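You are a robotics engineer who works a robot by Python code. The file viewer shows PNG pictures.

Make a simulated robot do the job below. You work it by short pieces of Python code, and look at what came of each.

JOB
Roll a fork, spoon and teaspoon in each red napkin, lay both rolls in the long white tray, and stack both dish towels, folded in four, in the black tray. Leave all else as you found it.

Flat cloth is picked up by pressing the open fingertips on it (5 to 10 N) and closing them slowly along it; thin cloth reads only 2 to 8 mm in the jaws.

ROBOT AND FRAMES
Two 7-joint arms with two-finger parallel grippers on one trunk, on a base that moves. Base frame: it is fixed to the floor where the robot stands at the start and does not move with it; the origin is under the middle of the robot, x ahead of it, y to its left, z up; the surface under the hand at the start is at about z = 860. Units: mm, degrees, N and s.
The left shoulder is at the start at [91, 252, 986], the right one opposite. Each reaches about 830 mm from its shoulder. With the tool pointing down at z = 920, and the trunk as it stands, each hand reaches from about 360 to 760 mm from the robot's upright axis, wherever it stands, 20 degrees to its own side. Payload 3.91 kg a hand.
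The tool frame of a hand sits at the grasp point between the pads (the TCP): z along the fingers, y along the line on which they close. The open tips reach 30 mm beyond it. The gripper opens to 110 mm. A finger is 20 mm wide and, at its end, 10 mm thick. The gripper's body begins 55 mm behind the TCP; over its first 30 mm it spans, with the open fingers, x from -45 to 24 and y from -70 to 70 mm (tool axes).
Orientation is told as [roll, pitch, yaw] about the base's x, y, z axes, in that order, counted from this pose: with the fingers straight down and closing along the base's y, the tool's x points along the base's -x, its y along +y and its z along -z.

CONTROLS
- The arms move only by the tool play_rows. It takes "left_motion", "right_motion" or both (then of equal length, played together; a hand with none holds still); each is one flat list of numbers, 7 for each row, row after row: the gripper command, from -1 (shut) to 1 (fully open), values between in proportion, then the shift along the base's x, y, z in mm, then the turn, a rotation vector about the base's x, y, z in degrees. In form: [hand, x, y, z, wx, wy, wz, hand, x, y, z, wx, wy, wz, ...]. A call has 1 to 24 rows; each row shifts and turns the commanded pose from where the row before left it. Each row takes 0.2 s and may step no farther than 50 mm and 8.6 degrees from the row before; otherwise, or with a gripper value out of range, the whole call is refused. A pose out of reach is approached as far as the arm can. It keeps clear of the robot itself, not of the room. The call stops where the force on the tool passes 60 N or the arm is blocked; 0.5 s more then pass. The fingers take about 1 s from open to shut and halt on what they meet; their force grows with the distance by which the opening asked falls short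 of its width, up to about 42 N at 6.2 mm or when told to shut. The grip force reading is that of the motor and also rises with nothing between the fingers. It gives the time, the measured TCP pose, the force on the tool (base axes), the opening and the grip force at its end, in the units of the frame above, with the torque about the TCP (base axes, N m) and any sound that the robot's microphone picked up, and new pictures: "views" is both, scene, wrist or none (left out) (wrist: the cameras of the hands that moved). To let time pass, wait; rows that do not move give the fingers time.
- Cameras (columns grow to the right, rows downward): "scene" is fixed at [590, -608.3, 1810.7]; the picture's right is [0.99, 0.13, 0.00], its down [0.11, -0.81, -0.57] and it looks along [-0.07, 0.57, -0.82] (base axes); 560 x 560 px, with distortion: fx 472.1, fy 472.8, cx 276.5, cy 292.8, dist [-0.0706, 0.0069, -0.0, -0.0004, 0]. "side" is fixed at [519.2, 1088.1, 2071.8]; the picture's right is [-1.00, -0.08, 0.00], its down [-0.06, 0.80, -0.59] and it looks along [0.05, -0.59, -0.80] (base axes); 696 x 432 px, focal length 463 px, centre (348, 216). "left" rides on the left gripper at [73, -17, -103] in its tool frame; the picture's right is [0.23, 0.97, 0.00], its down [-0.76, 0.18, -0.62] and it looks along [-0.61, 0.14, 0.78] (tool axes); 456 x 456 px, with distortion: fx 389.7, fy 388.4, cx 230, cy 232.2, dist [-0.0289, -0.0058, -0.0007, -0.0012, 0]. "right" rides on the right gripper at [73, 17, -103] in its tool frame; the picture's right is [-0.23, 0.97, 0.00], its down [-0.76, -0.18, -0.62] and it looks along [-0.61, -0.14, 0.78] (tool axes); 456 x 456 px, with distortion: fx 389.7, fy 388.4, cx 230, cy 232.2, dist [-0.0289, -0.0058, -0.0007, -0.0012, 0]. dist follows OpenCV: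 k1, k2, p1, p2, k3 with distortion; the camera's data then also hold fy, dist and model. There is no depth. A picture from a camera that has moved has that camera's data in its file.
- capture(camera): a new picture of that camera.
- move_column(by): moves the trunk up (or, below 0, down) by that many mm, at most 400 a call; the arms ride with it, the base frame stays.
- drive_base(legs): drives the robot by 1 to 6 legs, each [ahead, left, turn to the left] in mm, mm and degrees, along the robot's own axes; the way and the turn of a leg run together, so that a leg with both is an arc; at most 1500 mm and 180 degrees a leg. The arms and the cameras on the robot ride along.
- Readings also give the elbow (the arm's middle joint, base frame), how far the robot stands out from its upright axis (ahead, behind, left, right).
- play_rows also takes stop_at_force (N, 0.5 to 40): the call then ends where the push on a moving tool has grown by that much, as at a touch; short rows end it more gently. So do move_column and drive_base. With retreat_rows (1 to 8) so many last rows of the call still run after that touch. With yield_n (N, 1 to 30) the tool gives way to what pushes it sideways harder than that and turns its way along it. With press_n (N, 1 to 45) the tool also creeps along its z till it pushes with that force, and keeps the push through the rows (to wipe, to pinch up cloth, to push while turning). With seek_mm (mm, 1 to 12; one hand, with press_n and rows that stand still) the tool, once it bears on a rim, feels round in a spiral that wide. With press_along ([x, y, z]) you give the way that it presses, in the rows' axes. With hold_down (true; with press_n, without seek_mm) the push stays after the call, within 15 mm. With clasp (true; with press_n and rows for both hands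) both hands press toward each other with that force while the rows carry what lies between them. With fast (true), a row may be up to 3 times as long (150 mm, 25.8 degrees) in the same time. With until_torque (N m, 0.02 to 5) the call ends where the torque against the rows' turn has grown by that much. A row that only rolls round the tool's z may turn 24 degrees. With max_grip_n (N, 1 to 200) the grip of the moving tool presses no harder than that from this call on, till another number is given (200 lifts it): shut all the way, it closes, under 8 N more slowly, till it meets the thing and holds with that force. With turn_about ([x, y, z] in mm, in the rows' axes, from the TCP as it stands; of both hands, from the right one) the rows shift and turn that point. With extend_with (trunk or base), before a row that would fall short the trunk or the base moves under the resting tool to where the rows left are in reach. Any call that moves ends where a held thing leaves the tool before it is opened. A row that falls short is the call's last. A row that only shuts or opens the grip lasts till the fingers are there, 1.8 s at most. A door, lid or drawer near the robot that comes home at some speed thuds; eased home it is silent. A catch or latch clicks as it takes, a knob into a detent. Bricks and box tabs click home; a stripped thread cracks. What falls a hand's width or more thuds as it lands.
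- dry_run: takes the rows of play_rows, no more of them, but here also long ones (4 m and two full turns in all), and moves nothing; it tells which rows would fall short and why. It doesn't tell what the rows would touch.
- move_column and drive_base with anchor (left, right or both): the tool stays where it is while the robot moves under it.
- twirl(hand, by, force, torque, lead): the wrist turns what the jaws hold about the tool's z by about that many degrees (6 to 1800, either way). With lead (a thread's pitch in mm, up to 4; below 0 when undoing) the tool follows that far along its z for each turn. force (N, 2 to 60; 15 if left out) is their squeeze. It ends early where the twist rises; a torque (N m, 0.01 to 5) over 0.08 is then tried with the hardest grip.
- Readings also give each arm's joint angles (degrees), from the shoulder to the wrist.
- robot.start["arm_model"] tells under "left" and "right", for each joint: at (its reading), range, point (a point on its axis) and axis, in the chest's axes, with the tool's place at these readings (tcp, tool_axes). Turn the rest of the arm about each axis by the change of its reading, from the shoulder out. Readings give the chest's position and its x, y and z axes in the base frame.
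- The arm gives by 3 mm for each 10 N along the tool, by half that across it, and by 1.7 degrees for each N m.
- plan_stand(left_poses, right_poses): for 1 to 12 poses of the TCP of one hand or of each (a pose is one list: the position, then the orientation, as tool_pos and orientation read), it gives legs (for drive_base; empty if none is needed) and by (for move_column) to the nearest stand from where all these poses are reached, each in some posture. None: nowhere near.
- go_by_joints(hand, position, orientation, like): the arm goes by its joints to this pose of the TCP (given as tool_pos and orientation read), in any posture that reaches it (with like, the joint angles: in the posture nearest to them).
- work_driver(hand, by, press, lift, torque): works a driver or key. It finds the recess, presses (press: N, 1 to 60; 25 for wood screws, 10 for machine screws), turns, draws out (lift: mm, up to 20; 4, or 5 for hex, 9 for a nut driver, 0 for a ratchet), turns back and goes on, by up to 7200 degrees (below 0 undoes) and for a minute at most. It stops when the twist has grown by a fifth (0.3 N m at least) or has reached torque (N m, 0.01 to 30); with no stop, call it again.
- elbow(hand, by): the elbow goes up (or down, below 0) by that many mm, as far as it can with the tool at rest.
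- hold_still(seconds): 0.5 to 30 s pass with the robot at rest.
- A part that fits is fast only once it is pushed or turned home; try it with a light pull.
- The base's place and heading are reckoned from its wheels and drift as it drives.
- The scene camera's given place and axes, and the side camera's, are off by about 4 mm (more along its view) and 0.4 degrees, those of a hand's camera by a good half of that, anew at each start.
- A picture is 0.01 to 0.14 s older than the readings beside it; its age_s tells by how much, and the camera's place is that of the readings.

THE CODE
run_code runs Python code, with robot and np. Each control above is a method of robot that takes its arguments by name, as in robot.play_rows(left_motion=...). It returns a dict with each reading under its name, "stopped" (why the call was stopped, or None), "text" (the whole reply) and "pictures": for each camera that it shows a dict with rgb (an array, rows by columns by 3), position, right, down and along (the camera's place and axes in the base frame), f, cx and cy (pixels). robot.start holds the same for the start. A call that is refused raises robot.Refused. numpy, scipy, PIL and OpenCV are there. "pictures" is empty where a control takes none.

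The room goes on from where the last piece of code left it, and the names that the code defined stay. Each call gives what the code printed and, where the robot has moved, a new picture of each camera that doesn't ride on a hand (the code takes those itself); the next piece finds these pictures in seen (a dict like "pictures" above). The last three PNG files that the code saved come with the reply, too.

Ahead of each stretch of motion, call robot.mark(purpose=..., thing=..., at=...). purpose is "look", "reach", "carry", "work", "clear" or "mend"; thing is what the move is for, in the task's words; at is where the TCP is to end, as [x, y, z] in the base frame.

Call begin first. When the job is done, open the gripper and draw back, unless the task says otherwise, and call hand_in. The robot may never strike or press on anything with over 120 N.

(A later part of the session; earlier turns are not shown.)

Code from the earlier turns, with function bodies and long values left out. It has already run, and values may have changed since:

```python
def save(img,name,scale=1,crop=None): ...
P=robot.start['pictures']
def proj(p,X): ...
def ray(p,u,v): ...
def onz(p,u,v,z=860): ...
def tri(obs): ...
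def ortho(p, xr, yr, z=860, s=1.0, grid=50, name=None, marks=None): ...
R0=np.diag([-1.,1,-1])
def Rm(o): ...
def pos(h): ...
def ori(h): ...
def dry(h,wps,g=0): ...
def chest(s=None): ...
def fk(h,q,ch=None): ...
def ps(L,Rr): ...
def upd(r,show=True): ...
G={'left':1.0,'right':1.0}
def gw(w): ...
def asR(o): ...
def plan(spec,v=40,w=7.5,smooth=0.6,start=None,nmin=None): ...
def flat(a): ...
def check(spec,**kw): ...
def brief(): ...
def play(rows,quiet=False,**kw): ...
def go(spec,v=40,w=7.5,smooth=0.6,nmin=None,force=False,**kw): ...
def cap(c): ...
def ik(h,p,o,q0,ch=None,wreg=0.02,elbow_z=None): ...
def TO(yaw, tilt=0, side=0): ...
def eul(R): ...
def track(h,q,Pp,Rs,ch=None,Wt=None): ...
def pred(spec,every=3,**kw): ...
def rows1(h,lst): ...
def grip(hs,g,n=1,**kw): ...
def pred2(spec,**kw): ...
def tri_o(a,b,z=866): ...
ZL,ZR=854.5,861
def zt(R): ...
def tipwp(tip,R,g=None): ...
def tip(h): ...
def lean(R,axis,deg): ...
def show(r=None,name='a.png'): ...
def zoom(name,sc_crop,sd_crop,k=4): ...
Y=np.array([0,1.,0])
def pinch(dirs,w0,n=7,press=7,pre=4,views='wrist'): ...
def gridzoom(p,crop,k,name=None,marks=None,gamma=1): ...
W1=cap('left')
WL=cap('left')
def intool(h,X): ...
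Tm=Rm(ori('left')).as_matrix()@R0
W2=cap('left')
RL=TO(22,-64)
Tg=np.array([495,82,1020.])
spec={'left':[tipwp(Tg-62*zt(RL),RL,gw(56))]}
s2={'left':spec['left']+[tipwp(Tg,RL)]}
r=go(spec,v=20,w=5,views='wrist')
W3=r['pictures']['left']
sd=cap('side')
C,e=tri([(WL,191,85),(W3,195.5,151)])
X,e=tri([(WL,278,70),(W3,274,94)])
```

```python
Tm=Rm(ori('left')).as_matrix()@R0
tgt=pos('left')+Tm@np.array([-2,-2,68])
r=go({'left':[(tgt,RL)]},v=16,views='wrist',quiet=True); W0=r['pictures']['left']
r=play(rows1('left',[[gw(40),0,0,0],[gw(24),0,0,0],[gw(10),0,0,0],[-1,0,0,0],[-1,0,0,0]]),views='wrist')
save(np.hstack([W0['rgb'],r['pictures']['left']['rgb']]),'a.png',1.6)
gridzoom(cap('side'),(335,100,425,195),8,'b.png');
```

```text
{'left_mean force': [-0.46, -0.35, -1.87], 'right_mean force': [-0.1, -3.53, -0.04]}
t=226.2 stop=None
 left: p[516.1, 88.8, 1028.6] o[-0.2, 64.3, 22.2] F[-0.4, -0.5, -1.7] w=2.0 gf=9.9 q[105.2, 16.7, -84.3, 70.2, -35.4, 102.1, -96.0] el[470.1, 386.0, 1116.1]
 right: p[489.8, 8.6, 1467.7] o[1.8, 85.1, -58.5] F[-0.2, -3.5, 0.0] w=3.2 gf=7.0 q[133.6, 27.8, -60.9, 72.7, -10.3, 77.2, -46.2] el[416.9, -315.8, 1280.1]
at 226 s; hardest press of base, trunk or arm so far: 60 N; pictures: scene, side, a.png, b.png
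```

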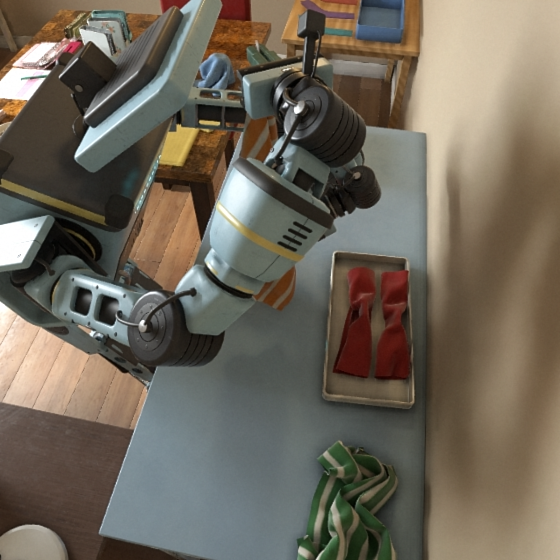

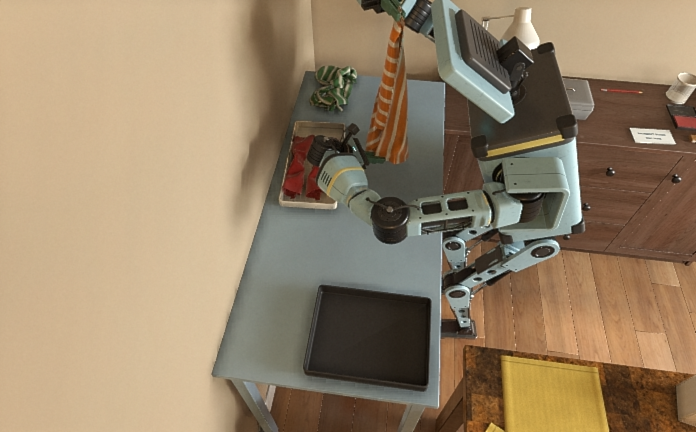

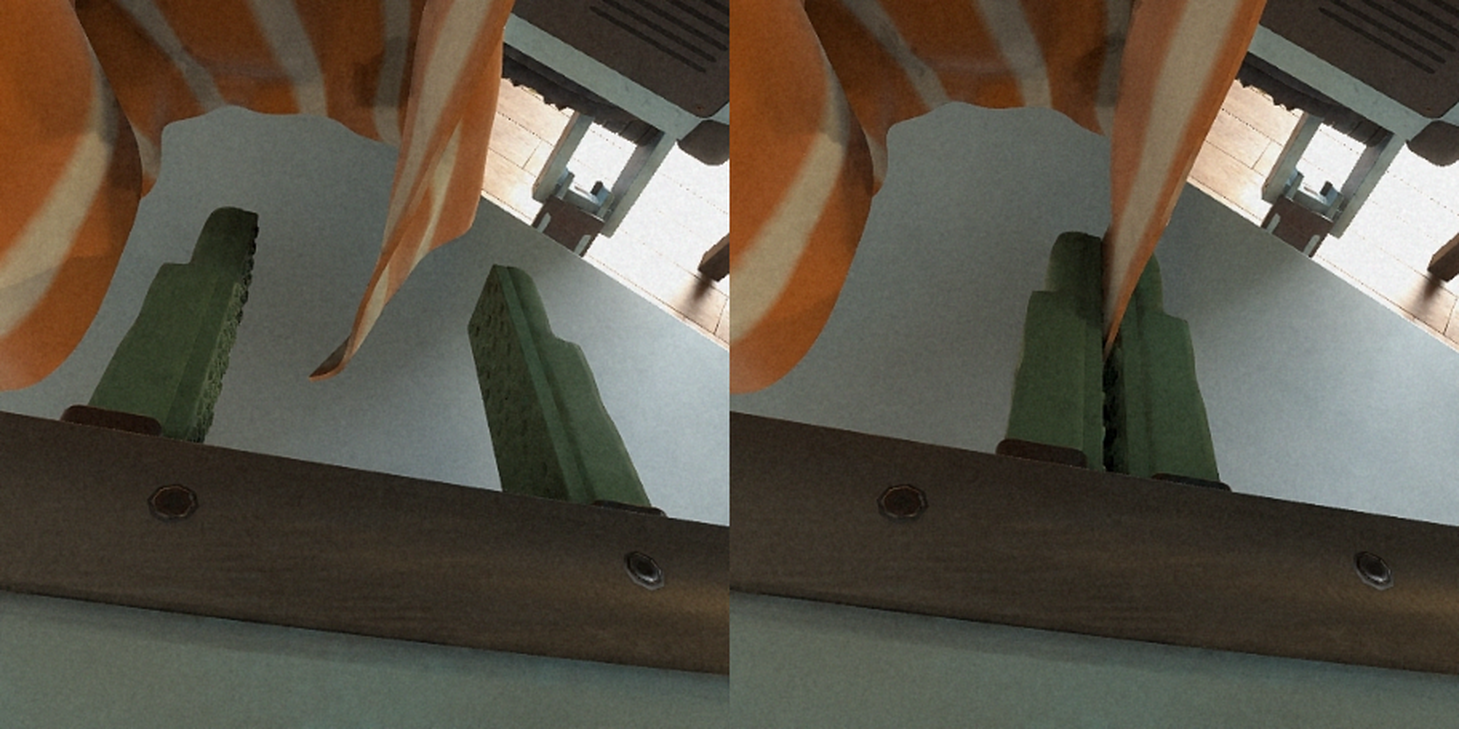

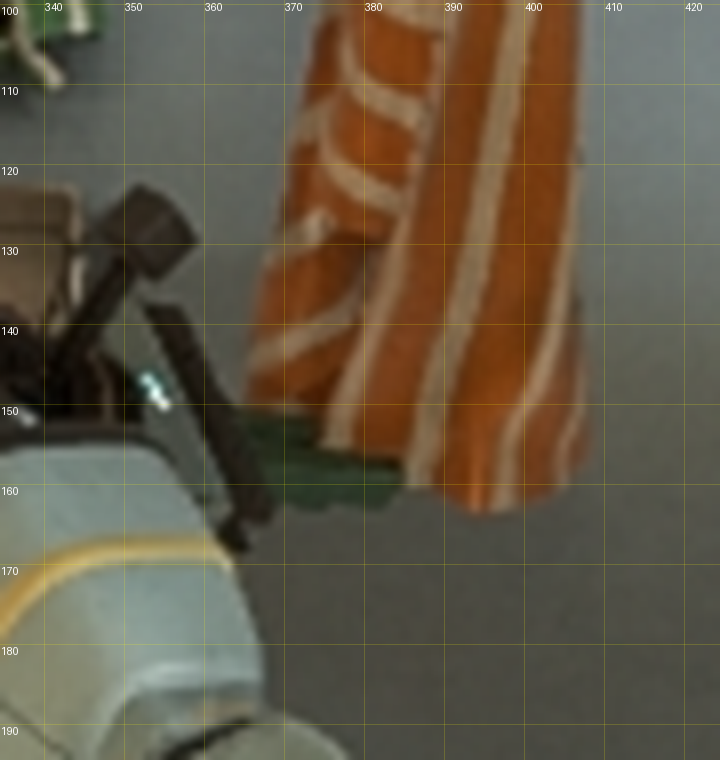

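```python
spec={'right':[tipwp([485,10,1460],TO(-68,-82)),tipwp([500,-50,1400],TO(-80,-75)),tipwp([520,-103,1295],TO(-88,-65)),tipwp([530,-108,1245],TO(-90,-60))],
      'left':[tipwp([520,205,1075],TO(50,-50)),tipwp([525,295,1155],TO(75,-36)),tipwp([528,312,1208],TO(87,-27)),tipwp([530,312,1220],TO(90,-25))]}
pred2(spec)
o,pp=plan(spec,v=24)
print([round(float(np.linalg.norm((pp['left'][0][i]+10*(pp['left'][1][i].as_matrix()@R0)[:,0])-(pp['right'][0][i]+30*zt(pp['right'][1][i]))))) for i in range(len(pp['left'][0]))])
robot.mark(purpose='work',thing='orange dish towel, spread by two corners',at=[530,325,1247])
r=go(spec,v=24)
r=upd(robot.hold_still(seconds=1.5),False); brief()
WL,WR=show(None)
zoom('b.png',(200,100,360,340),(320,60,440,260),k=3);
```

```text
right az -59 -26 lamp 191 minelz 1216 margins [ 35.  51.  73.  43. 129.  38. 126.] end [128.  61. -74. 101. -35.  72. -44.] [ 308. -461. 1216.] maxerr 0.2
left az 11 56 lamp 750 minelz 1116 margins [ 28.  40.  63.  44. 112.  13.  76.] end [142.  57. -82.  97. -52.  99. -37.] [ 331.  584. 1265.] maxerr 0.3
[432, 427, 421, 417, 415, 414, 414, 412, 406, 403, 404, 408, 412, 410, 410, 412, 417, 422, 422, 424]
t=230.5 stop=None
 left: p[530.0, 323.5, 1247.3] o[0.4, 24.6, 90.0] F[-0.3, -3.9, -1.3] w=2.0 gf=9.6 q[142.9, 56.4, -83.2, 96.9, -51.7, 98.9, -36.8] el[332.1, 582.1, 1267.1]
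 right: p[530.2, -132.3, 1259.0] o[-0.6, 60.4, -90.5] F[-0.2, 1.6, 0.3] w=3.2 gf=6.7 q[128.8, 61.5, -75.8, 101.0, -33.9, 71.4, -45.0] el[306.9, -460.9, 1217.0]
t=232.0 stop=None
 left: p[529.9, 323.6, 1247.2] o[0.4, 24.6, 90.0] F[-0.1, -3.8, -1.1] w=2.0 gf=9.1 q[142.9, 56.4, -83.2, 96.9, -51.7, 98.9, -36.8] el[332.1, 582.1, 1267.1]
 right: p[530.1, -132.1, 1259.2] o[-0.5, 60.1, -90.4] F[-0.3, 1.7, 0.5] w=3.2 gf=6.5 q[129.0, 61.4, -75.9, 100.9, -34.1, 71.6, -44.8] el[307.1, -461.0, 1217.9]
at 233 s; hardest press of base, trunk or arm so far: 60 N; pictures: scene, side, a.png, b.png
```

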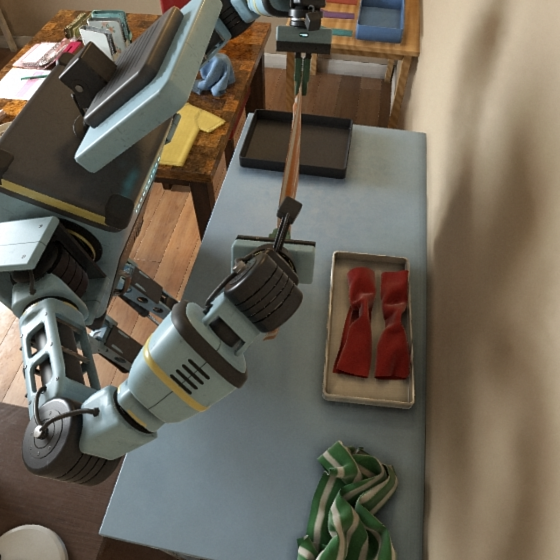

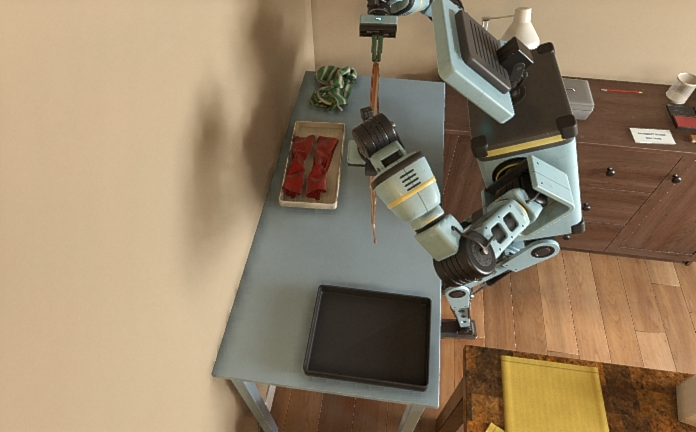

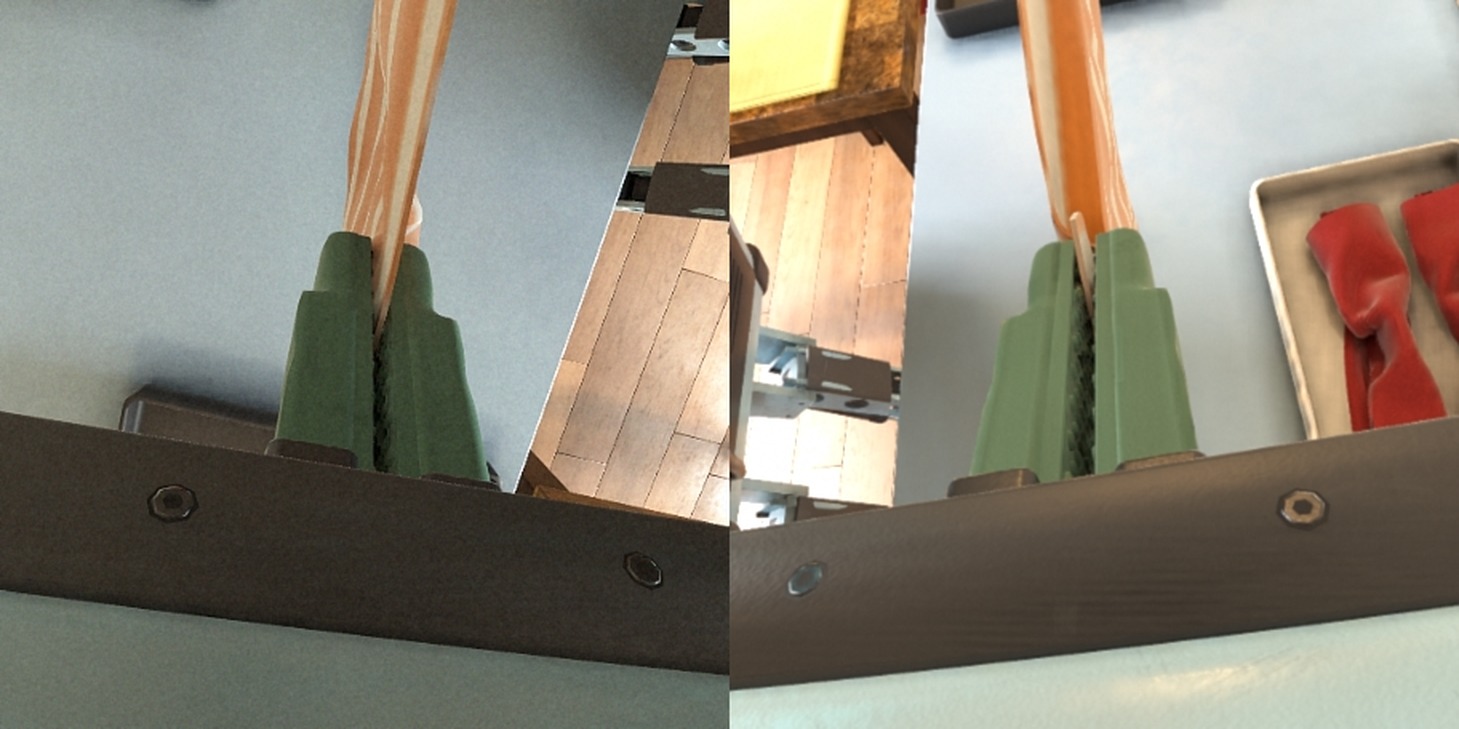

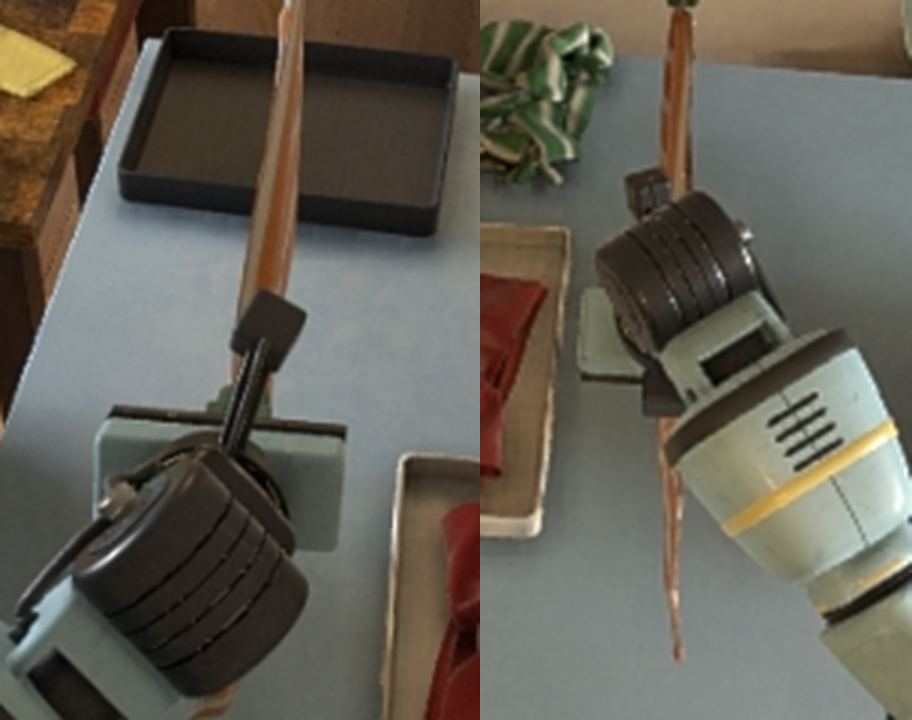

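```python
sd,sc=cap('side'),cap('scene')
def ony(p,u_,v__,y):
    d=ray(p,u_,v__); return (p['position']+d*(y-p['position'][1])/d[1]).round(0)
for y in (315,330,345): print(ony(sd,375,243,y))
for y in (-110,-125,-140): print(ony(sc,267,340,y))
gridzoom(sc,(250,315,290,350),14,'a.png');
print(tip('left'),tip('right'))
```

```text
[497. 315. 895.]
[498. 330. 917.]
[498. 345. 940.]
[ 503. -110.  908.]
[ 506. -125.  935.]
[ 509. -140.  962.]
[ 529.69056219  311.11188057 1219.92358145] [ 530.01976436 -106.09289387 1244.24593723]
at 233 s; hardest press of base, trunk or arm so far: 60 N; pictures: a.png
```

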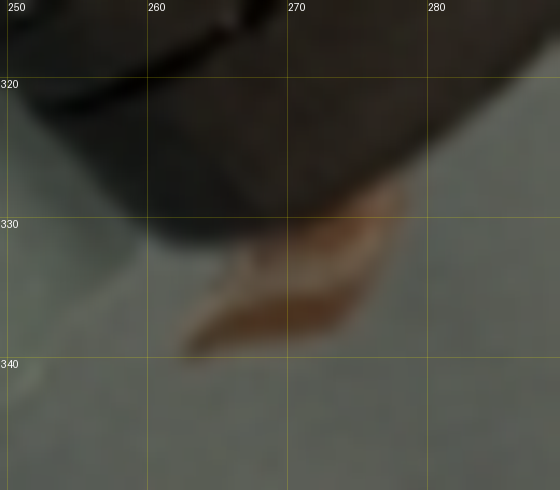

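```python
A=gridzoom(W1,(300,0,456,160),5); B=gridzoom(P['side'],(460,0,560,100),8); save(np.hstack([A,B]),'a.png')
print('joint',tri([(W1,382.5,22),(P['side'],487,19)]))
print('base',tri([(W1,352,122),(seen['side'] if False else P['side'],477,77)]))
```

```text
joint (array([ 107.5612079 , -689.31188322, 1055.24714276]), [9.498634926191238, 9.498634926191258])
base (array([  89.34970476, -647.43124501,  805.61728865]), [2.4843886251689926, 2.484388625169168])
at 233 s; hardest press of base, trunk or arm so far: 60 N; pictures: a.png
```

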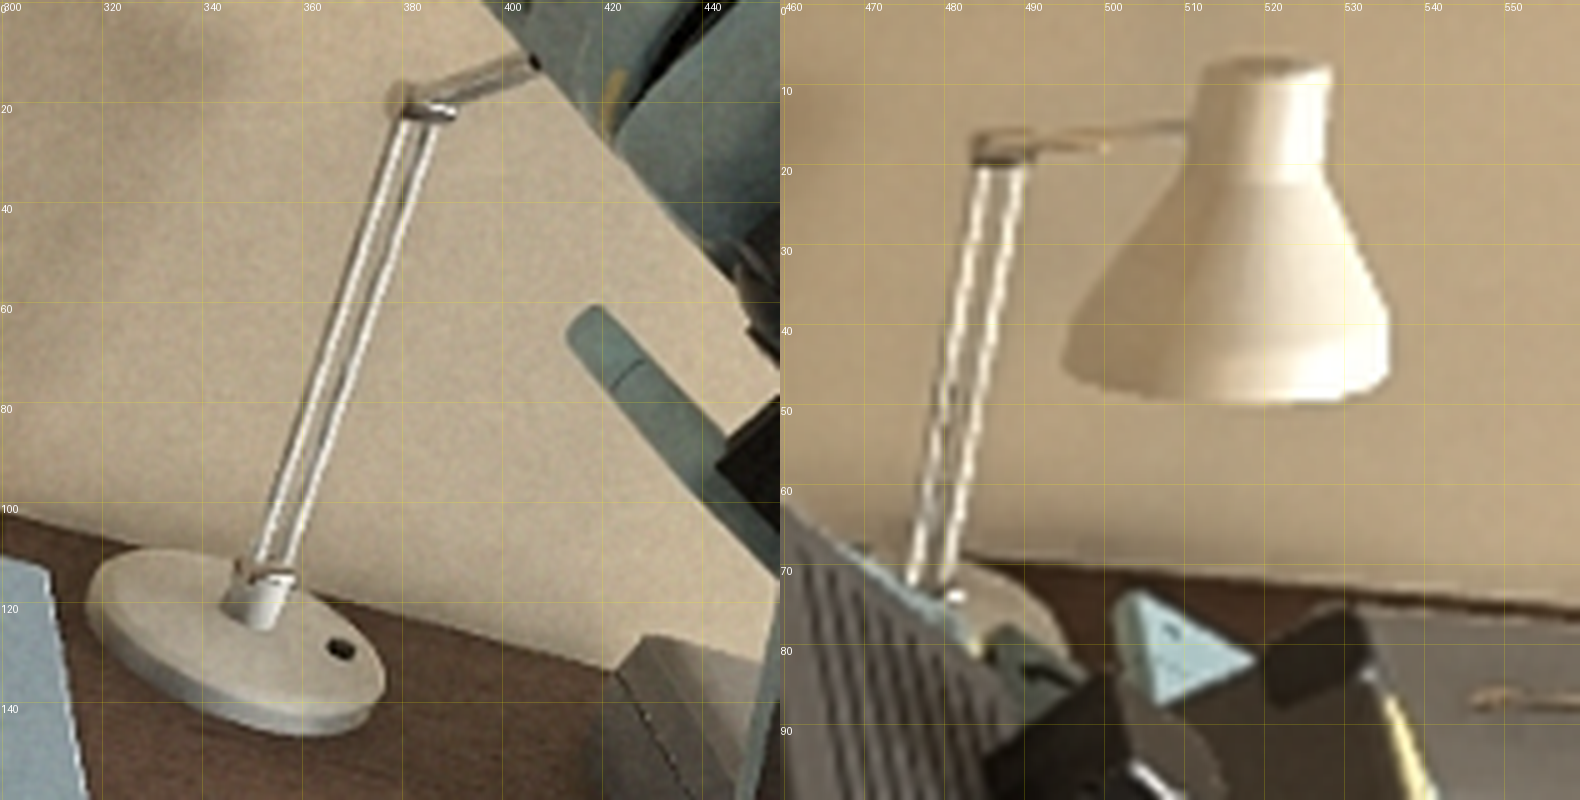

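```python
ZT={'left':854.0,'right':860.5}
def edge(x,h,lam,thL,thR,yL,yR):
    # x,h: where the held edge is; the left hand holds it 33 mm up its fingers
    RLw=lean(TO(90,-thL),Y,lam); RRw=lean(TO(-90,-thR),Y,lam)
    TL=RLw.as_matrix()@R0; TR=RRw.as_matrix()@R0
    eL=np.array([x,yL,ZT['left']+h]); eR=np.array([x,yR,ZT['right']+h])
    return {'left':(eL-TL@np.array([10,0,0]),RLw),'right':(eR-TR@np.array([10,0,30]),RRw)}
TL=Rm(ori('left')).as_matrix()@R0; TR=Rm(ori('right')).as_matrix()@R0
print(pos('left')+TL@[10,0,0],pos('right')+TR@[10,0,30])
yL,yR=362,-52
ph1=[(575,375,0,25,58),(560,322,0,25,55),(500,268,3,25,50),(430,200,8,25,45),(372,145,12,25,40)]
ph2=[(400,148,15,24,38),(450,128,18,23,36),(500,88,22,22,33),(530,50,25,20,30)]
def mk(L):
    E=[edge(*a,yL,yR) for a in L]; return {h:[e[h] for e in E] for h in G}
pred2(mk(ph1+ph2)); print(check(mk(ph1+ph2)))
```

```text
[ 529.9         314.50763891 1251.36280792] [ 530.05456508 -101.10813795 1252.91490472]
left az 52 82 lamp 750 minelz 1146 margins [ 27.  59.  44.  10. 101.  15. 117.] end [ 111.   58. -103.   94.  -62.   83.  -55.] [ 349.  589. 1146.] maxerr 0.3
right az -64 -38 lamp 173 minelz 1143 margins [ 41.  65.  47.   6. 104.  43. 127.] end [ 111.   42. -100.   94.  -54.   71.  -43.] [ 397. -386. 1143.] maxerr 0.2
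every row is in reach
at 233 s; hardest press of base, trunk or arm so far: 60 N; pictures: scene, side
```

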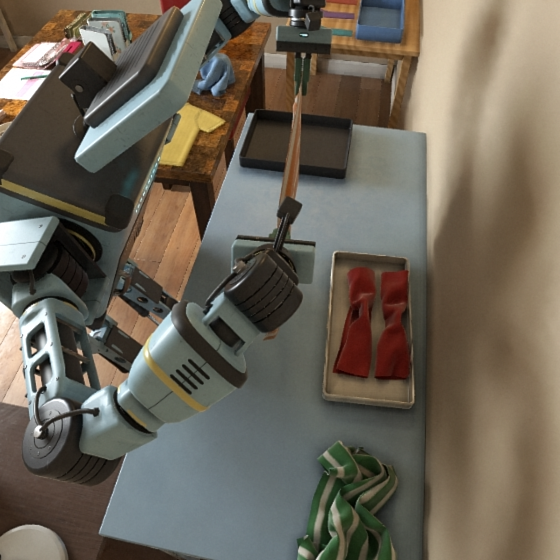

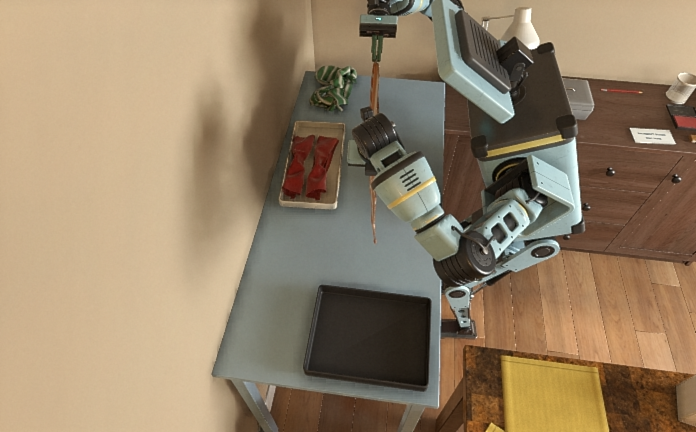

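```python
yL,yR=361,-52
ph1=[(572,378,0,25,58),(582,332,0,25,56),(525,300,2,25,53),(465,252,5,25,49),(412,200,9,25,45),(370,152,13,25,42)]
robot.mark(purpose='work',thing='orange dish towel, lay down and fold in half',at=[545,370,890])
r=go(mk(ph1),v=20,views='wrist')
WL,WR=show(r)
sc,sd=cap('scene'),cap('side')
A=ortho(sc,(280,660),(-160,460),z=865,s=1.3,grid=50); B=ortho(sd,(280,660),(-160,460),z=865,s=1.3,grid=50); save(np.hstack([A,B]),'b.png')
```

```text
t=237.1 stop=None
 left: p[369.7, 370.3, 1001.7] o[14.0, 24.4, 96.1] F[-0.3, -3.6, -1.3] w=2.0 gf=9.5 q[119.0, 90.6, -93.5, 137.1, -63.1, 80.5, -41.4] el[177.9, 657.0, 1164.1]
 right: p[372.5, -80.2, 1028.3] o[-17.0, 41.1, -101.4] F[0.3, 1.3, 0.8] w=3.2 gf=7.1 q[118.7, 70.6, -94.7, 141.3, -60.5, 53.7, -25.5] el[267.9, -485.8, 1172.0]
at 238 s; hardest press of base, trunk or arm so far: 60 N; pictures: scene, side, a.png, b.png
```

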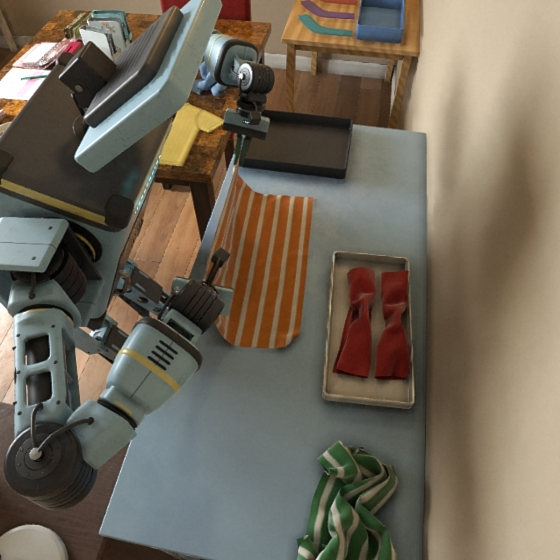

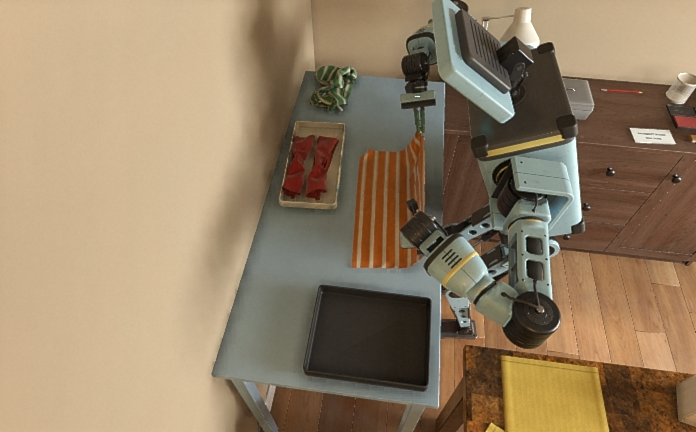

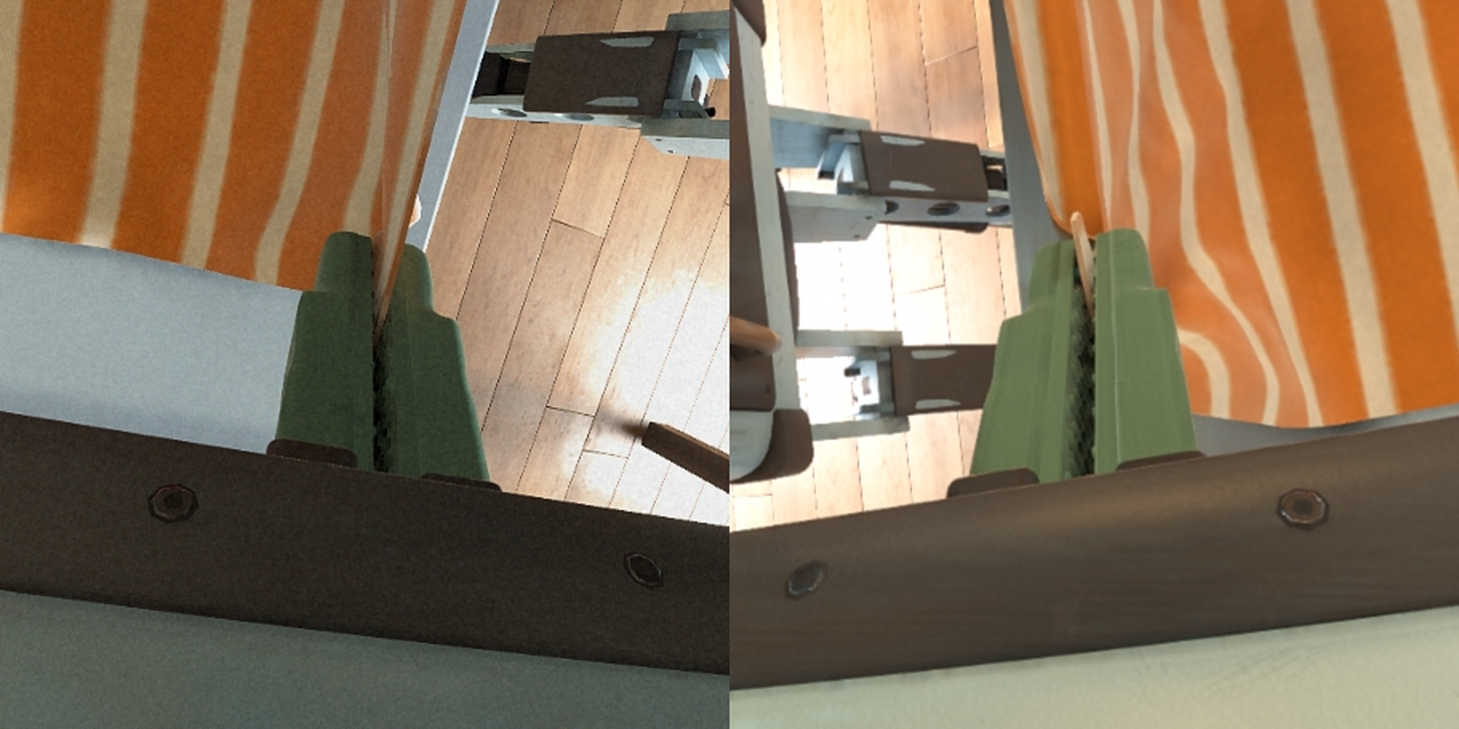

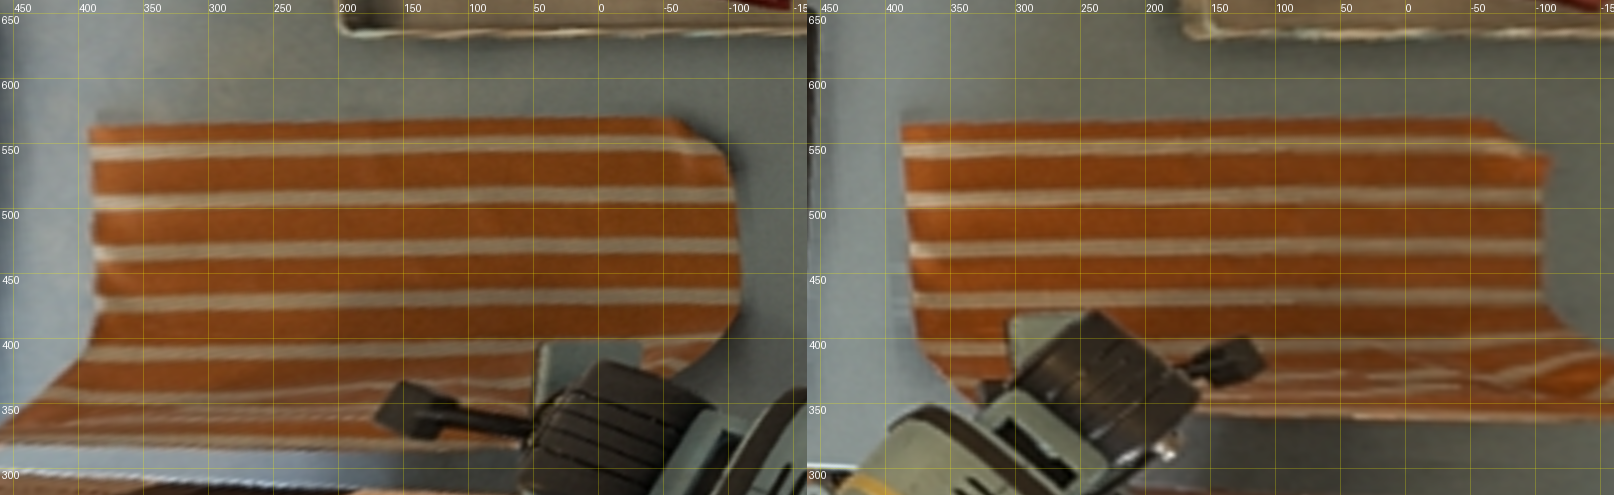

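```python
A=gridzoom(sc,(265,315,315,360),14); B=gridzoom(sd,(350,138,395,170),630/32); save(np.hstack([A,B[:630]]),'a.png')
```

```text
at 238 s; hardest press of base, trunk or arm so far: 60 N; pictures: a.png
```

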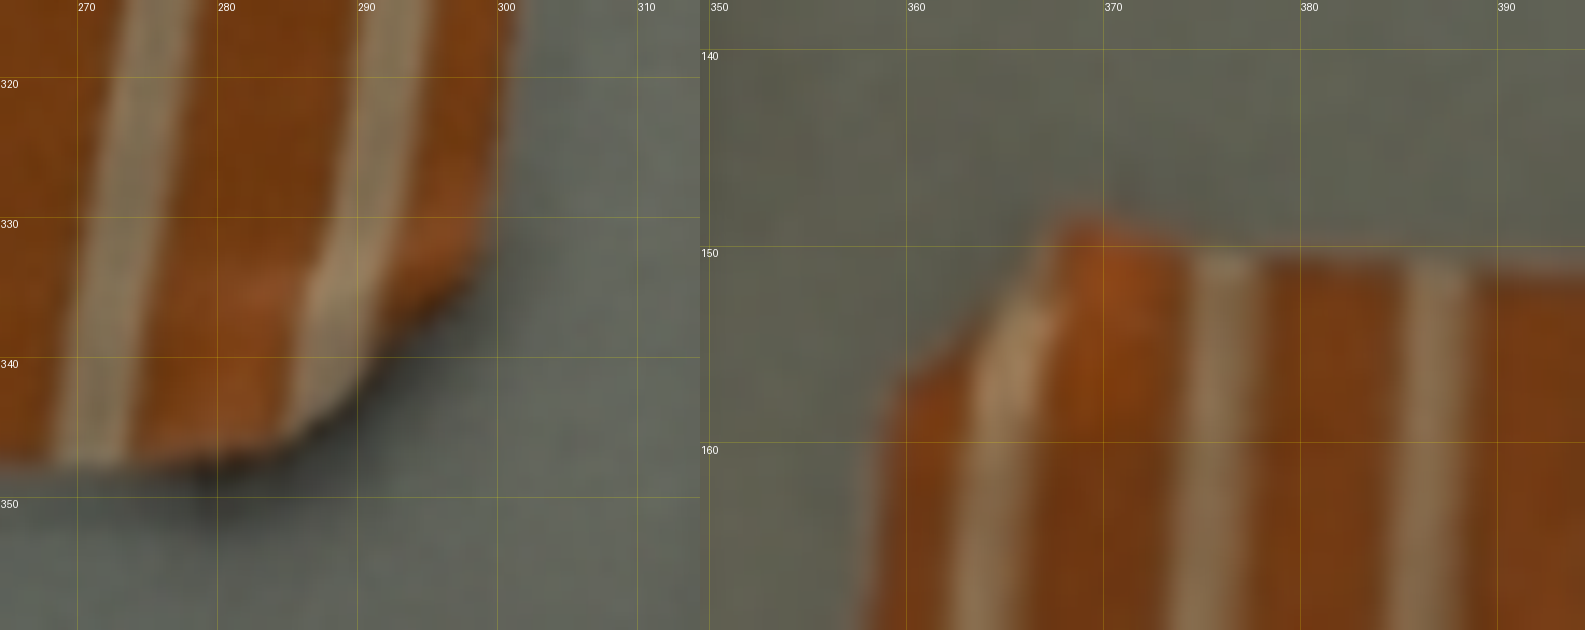

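```python
robot.mark(purpose='mend',thing='orange dish towel, tucked corner',at=[368,375,1115])
yL,yR=366,-47
spec=mk([(368,205,12,25,45),(366,262,11,25,48)]); pred2(spec)
r=go(spec,v=16)
sc,sd=cap('scene'),cap('side')
A=ortho(sc,(280,660),(-160,460),z=865,s=1.3,grid=50); B=ortho(sd,(280,660),(-160,460),z=865,s=1.3,grid=50); save(np.hstack([A,B]),'b.png')
```

```text
left az 83 85 lamp 750 minelz 1164 margins [ 39.  56.  53.   7. 101.  21. 131.] end [131.  89. -82. 134. -48.  94. -34.] [ 187.  656. 1179.] maxerr 0.0
right az -68 -67 lamp 159 minelz 1173 margins [ 41.  75.  52.   3. 103.  57. 147.] end [129.  72. -84. 140. -44.  58. -22.] [ 257. -488. 1201.] maxerr 0.1
t=239.8 stop=None
 left: p[365.3, 375.7, 1111.7] o[12.7, 24.3, 95.3] F[-0.2, -3.6, -1.5] w=2.0 gf=9.0 q[128.3, 88.3, -79.0, 133.4, -47.4, 94.6, -33.6] el[187.9, 656.0, 1178.0]
 right: p[369.0, -76.7, 1134.3] o[-16.2, 46.3, -101.8] F[-0.2, 1.2, 0.5] w=3.2 gf=6.9 q[128.9, 71.5, -83.7, 139.6, -44.2, 58.5, -22.0] el[258.9, -488.1, 1201.0]
at 240 s; hardest press of base, trunk or arm so far: 60 N; pictures: scene, side, b.png
```

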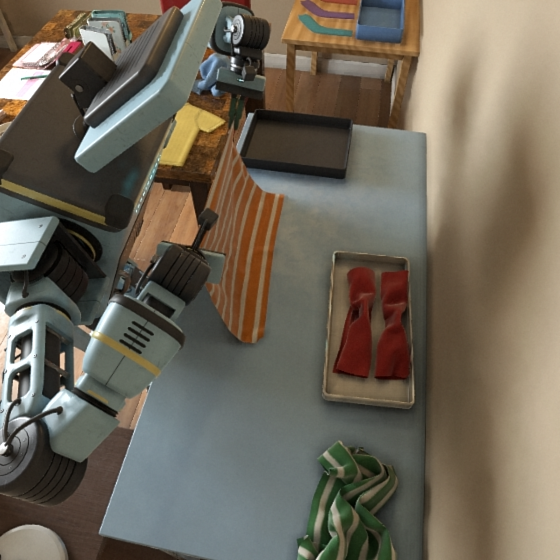

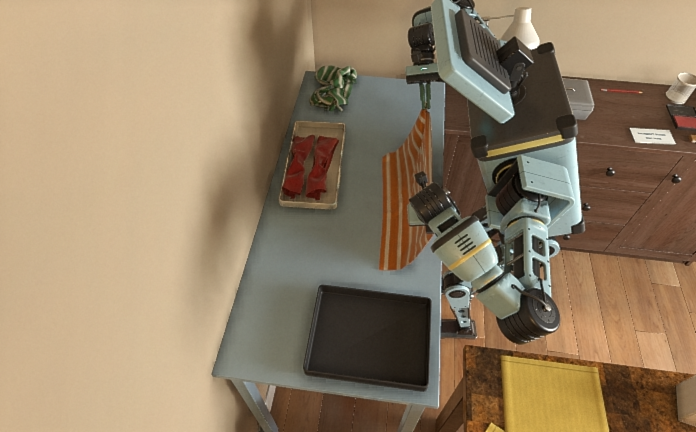

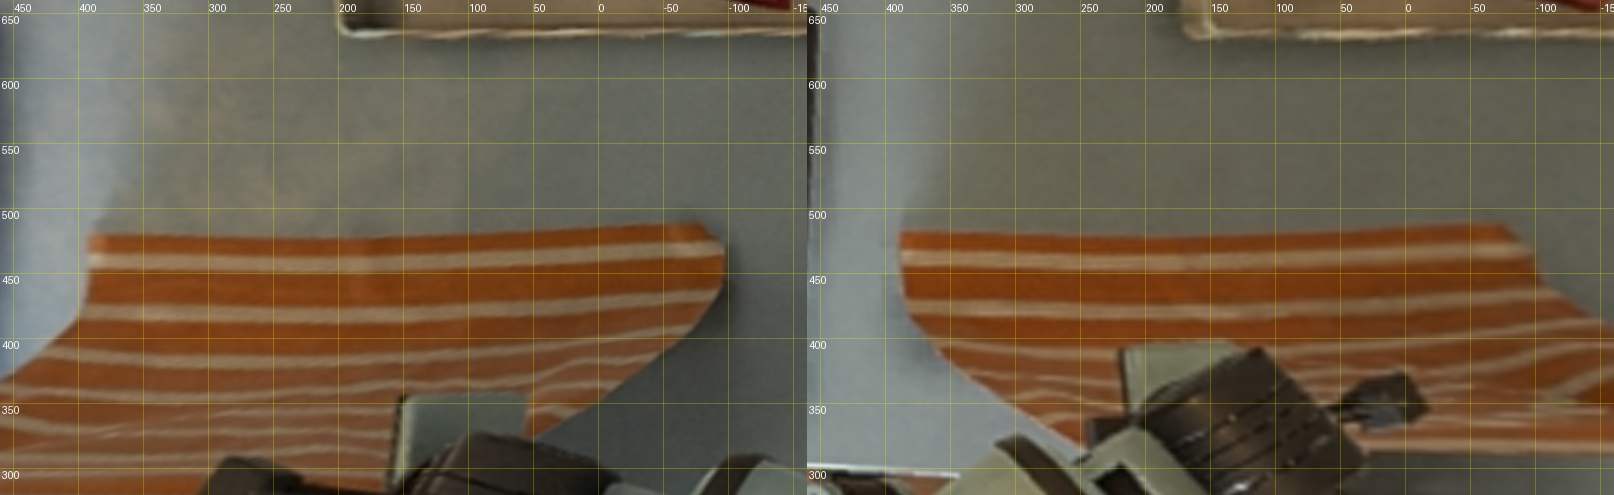

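```python
robot.mark(purpose='work',thing='orange dish towel, fold in half',at=[470,372,893])
yL,yR=364,-48
spec=mk([(364,205,12,25,45),(366,160,13,25,42),(405,135,17,24,38),(442,100,21,22,35),(464,62,24,20,32)]); pred2(spec)
r=go(spec,v=17,views='wrist')
WL,WR=show(r)
sc,sd=cap('scene'),cap('side')
A=ortho(sc,(280,560),(-160,460),z=865,s=1.3,grid=50); B=ortho(sd,(280,560),(-160,460),z=865,s=1.3,grid=50); save(np.hstack([A,B]),'b.png')
a=ortho(WL,(300,540),(220,440),z=ZL,s=3,grid=20,marks=[tip('left')])
b=ortho(WR,(300,540),(-150,70),z=ZR,s=3,grid=20,marks=[tip('right')])
save(np.hstack([a,b]),'c.png')
```

```text
left az 63 85 lamp 750 minelz 1144 margins [ 42.  56.  49.   7.  98.  20. 124.] end [108.  69. -98. 110. -66.  82. -48.] [ 297.  622. 1144.] maxerr 0.1
right az -68 -47 lamp 160 minelz 1148 margins [ 41.  74.  47.   2. 105.  51. 137.] end [ 112.   51. -100.  112.  -58.   64.  -35.] [ 365. -422. 1148.] maxerr 0.2
t=243.6 stop=None
 left: p[462.5, 372.9, 912.6] o[25.2, 18.2, 98.4] F[-0.4, -3.2, -1.6] w=2.0 gf=9.5 q[112.8, 68.7, -104.2, 110.4, -64.7, 80.1, -48.8] el[299.0, 620.9, 1153.9]
 right: p[472.3, -72.0, 940.9] o[-28.0, 29.3, -104.6] F[0.0, 0.8, 0.9] w=3.2 gf=6.7 q[110.7, 50.6, -99.5, 111.6, -57.7, 64.4, -34.7] el[363.9, -421.8, 1145.9]
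at 244 s; hardest press of base, trunk or arm so far: 60 N; pictures: scene, side, a.png, b.png, c.png
```

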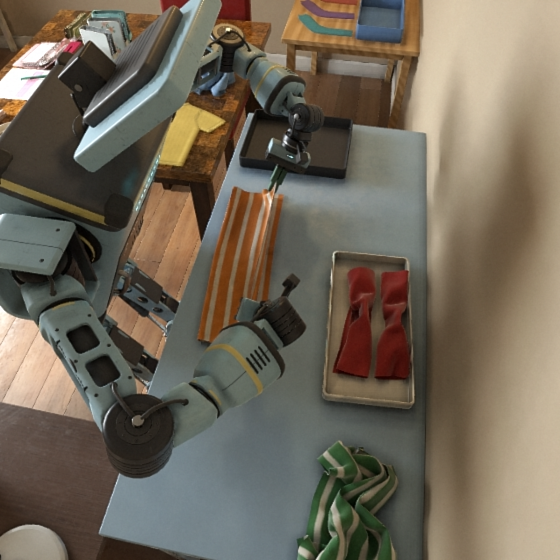

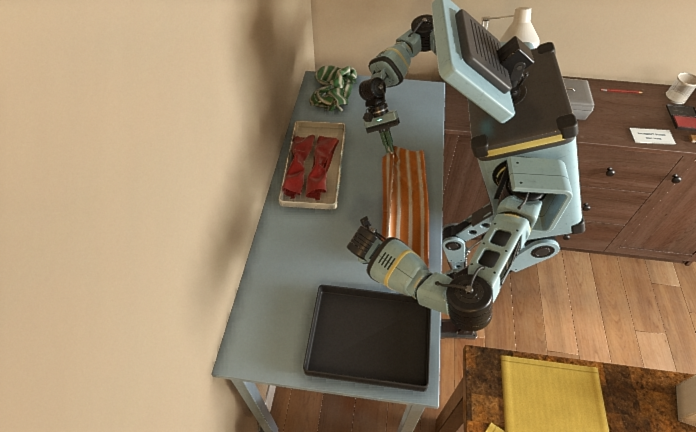

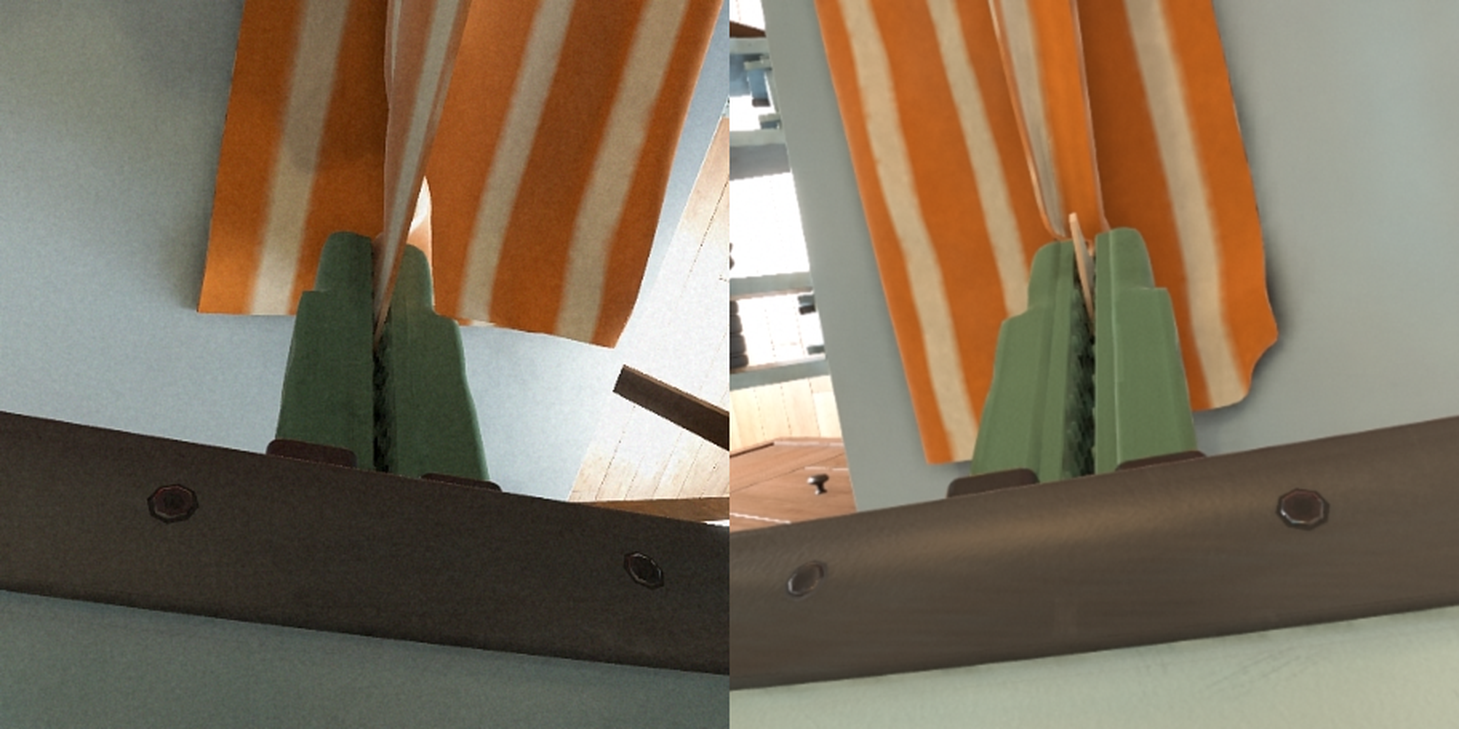

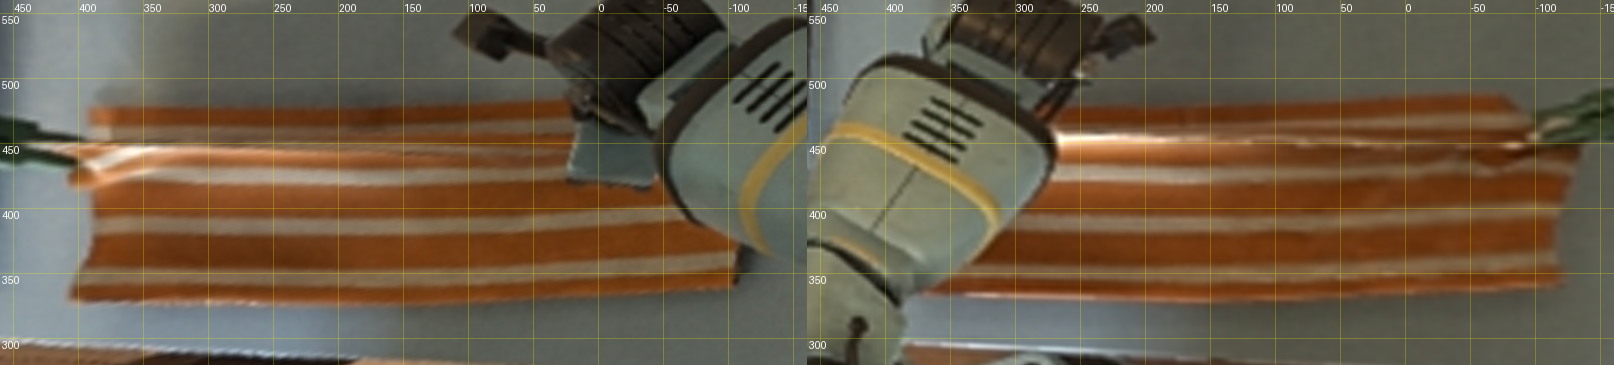

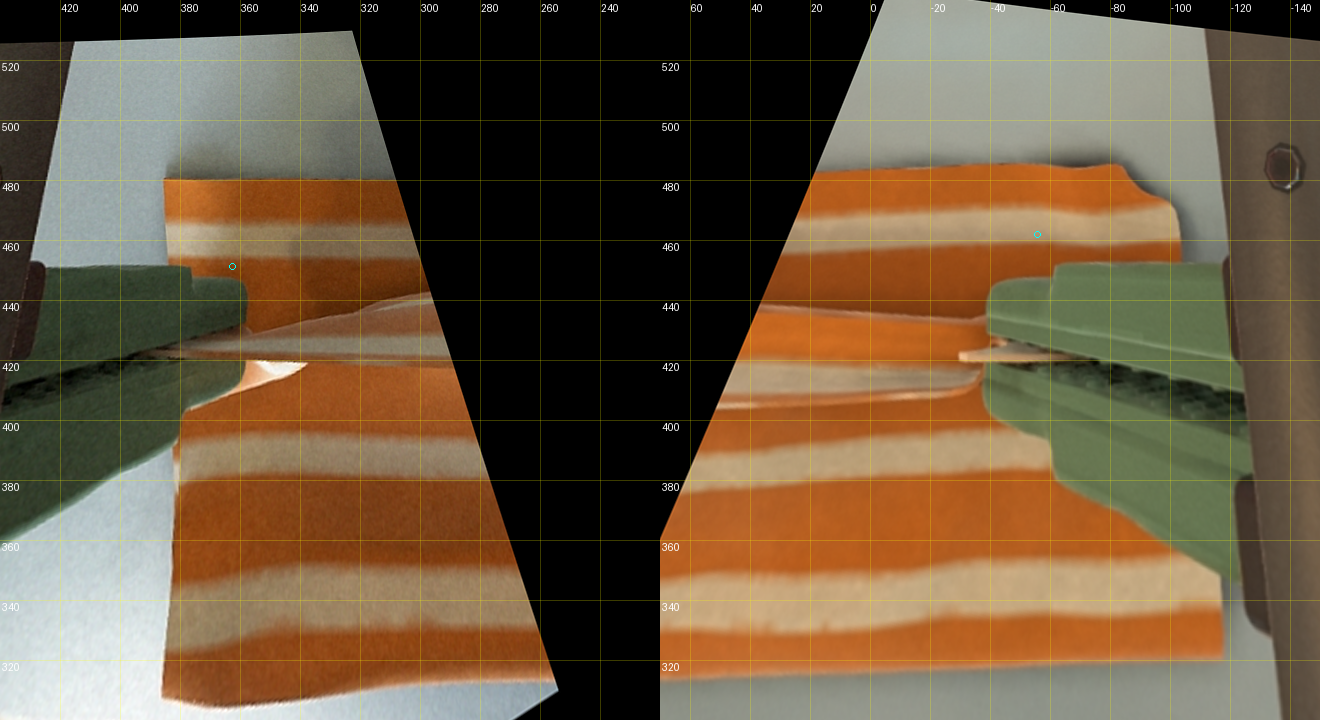

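```python
def mk2(L,dR=0):
    out={'left':[],'right':[]}
    for a in L:
        out['left'].append(edge(*a,yL,yR)['left']); out['right'].append(edge(a[0]+dR,*a[1:],yL,yR)['right'])
    return out
yL,yR=365,-47
spec=mk2([(432,128,24,22,34),(385,175,25,24,38),(348,195,26,25,40),(348,160,26,25,40),(392,135,26,24,37),(435,100,25,22,34),(462,60,25,20,32)],dR=-4); pred2(spec)
robot.mark(purpose='mend',thing='orange dish towel, crease to the middle',at=[462,372,912])
r=go(spec,v=18,views='wrist')
WL,WR=r['pictures']['left'],r['pictures']['right']
sc,sd=cap('scene'),cap('side')
A=ortho(sc,(280,560),(-160,460),z=865,s=1.3,grid=50); B=ortho(sd,(280,560),(-160,460),z=865,s=1.3,grid=50); save(np.hstack([A,B]),'b.png')
a=ortho(WL,(290,530),(220,440),z=ZL+4,s=3,grid=20,marks=[tip('left')])
b=ortho(WR,(290,530),(-150,70),z=ZR+4,s=3,grid=20,marks=[tip('right')])
save(np.hstack([a,b]),'c.png')
```

```text
left az 62 81 lamp 749 minelz 1154 margins [ 45.  59.  42.  11.  99.  24. 123.] end [ 113.   68. -105.  110.  -64.   80.  -49.] [ 300.  620. 1154.] maxerr 0.2
right az -62 -47 lamp 178 minelz 1146 margins [ 49.  74.  47.   6. 106.  50. 137.] end [ 111.   51. -100.  112.  -58.   64.  -34.] [ 364. -422. 1146.] maxerr 0.3
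t=248.6 stop=None
 left: p[460.1, 374.5, 911.5] o[26.4, 18.4, 98.6] F[-0.5, -3.4, -1.3] w=2.0 gf=9.7 q[113.4, 68.7, -105.1, 110.0, -63.6, 80.5, -49.5] el[299.0, 620.9, 1153.9]
 right: p[466.5, -71.6, 938.4] o[-29.1, 28.6, -105.0] F[0.0, 1.4, 1.1] w=3.2 gf=7.0 q[111.6, 50.5, -101.0, 112.2, -57.1, 64.1, -34.3] el[365.1, -421.9, 1148.1]
at 249 s; hardest press of base, trunk or arm so far: 60 N; pictures: scene, side, b.png, c.png
```

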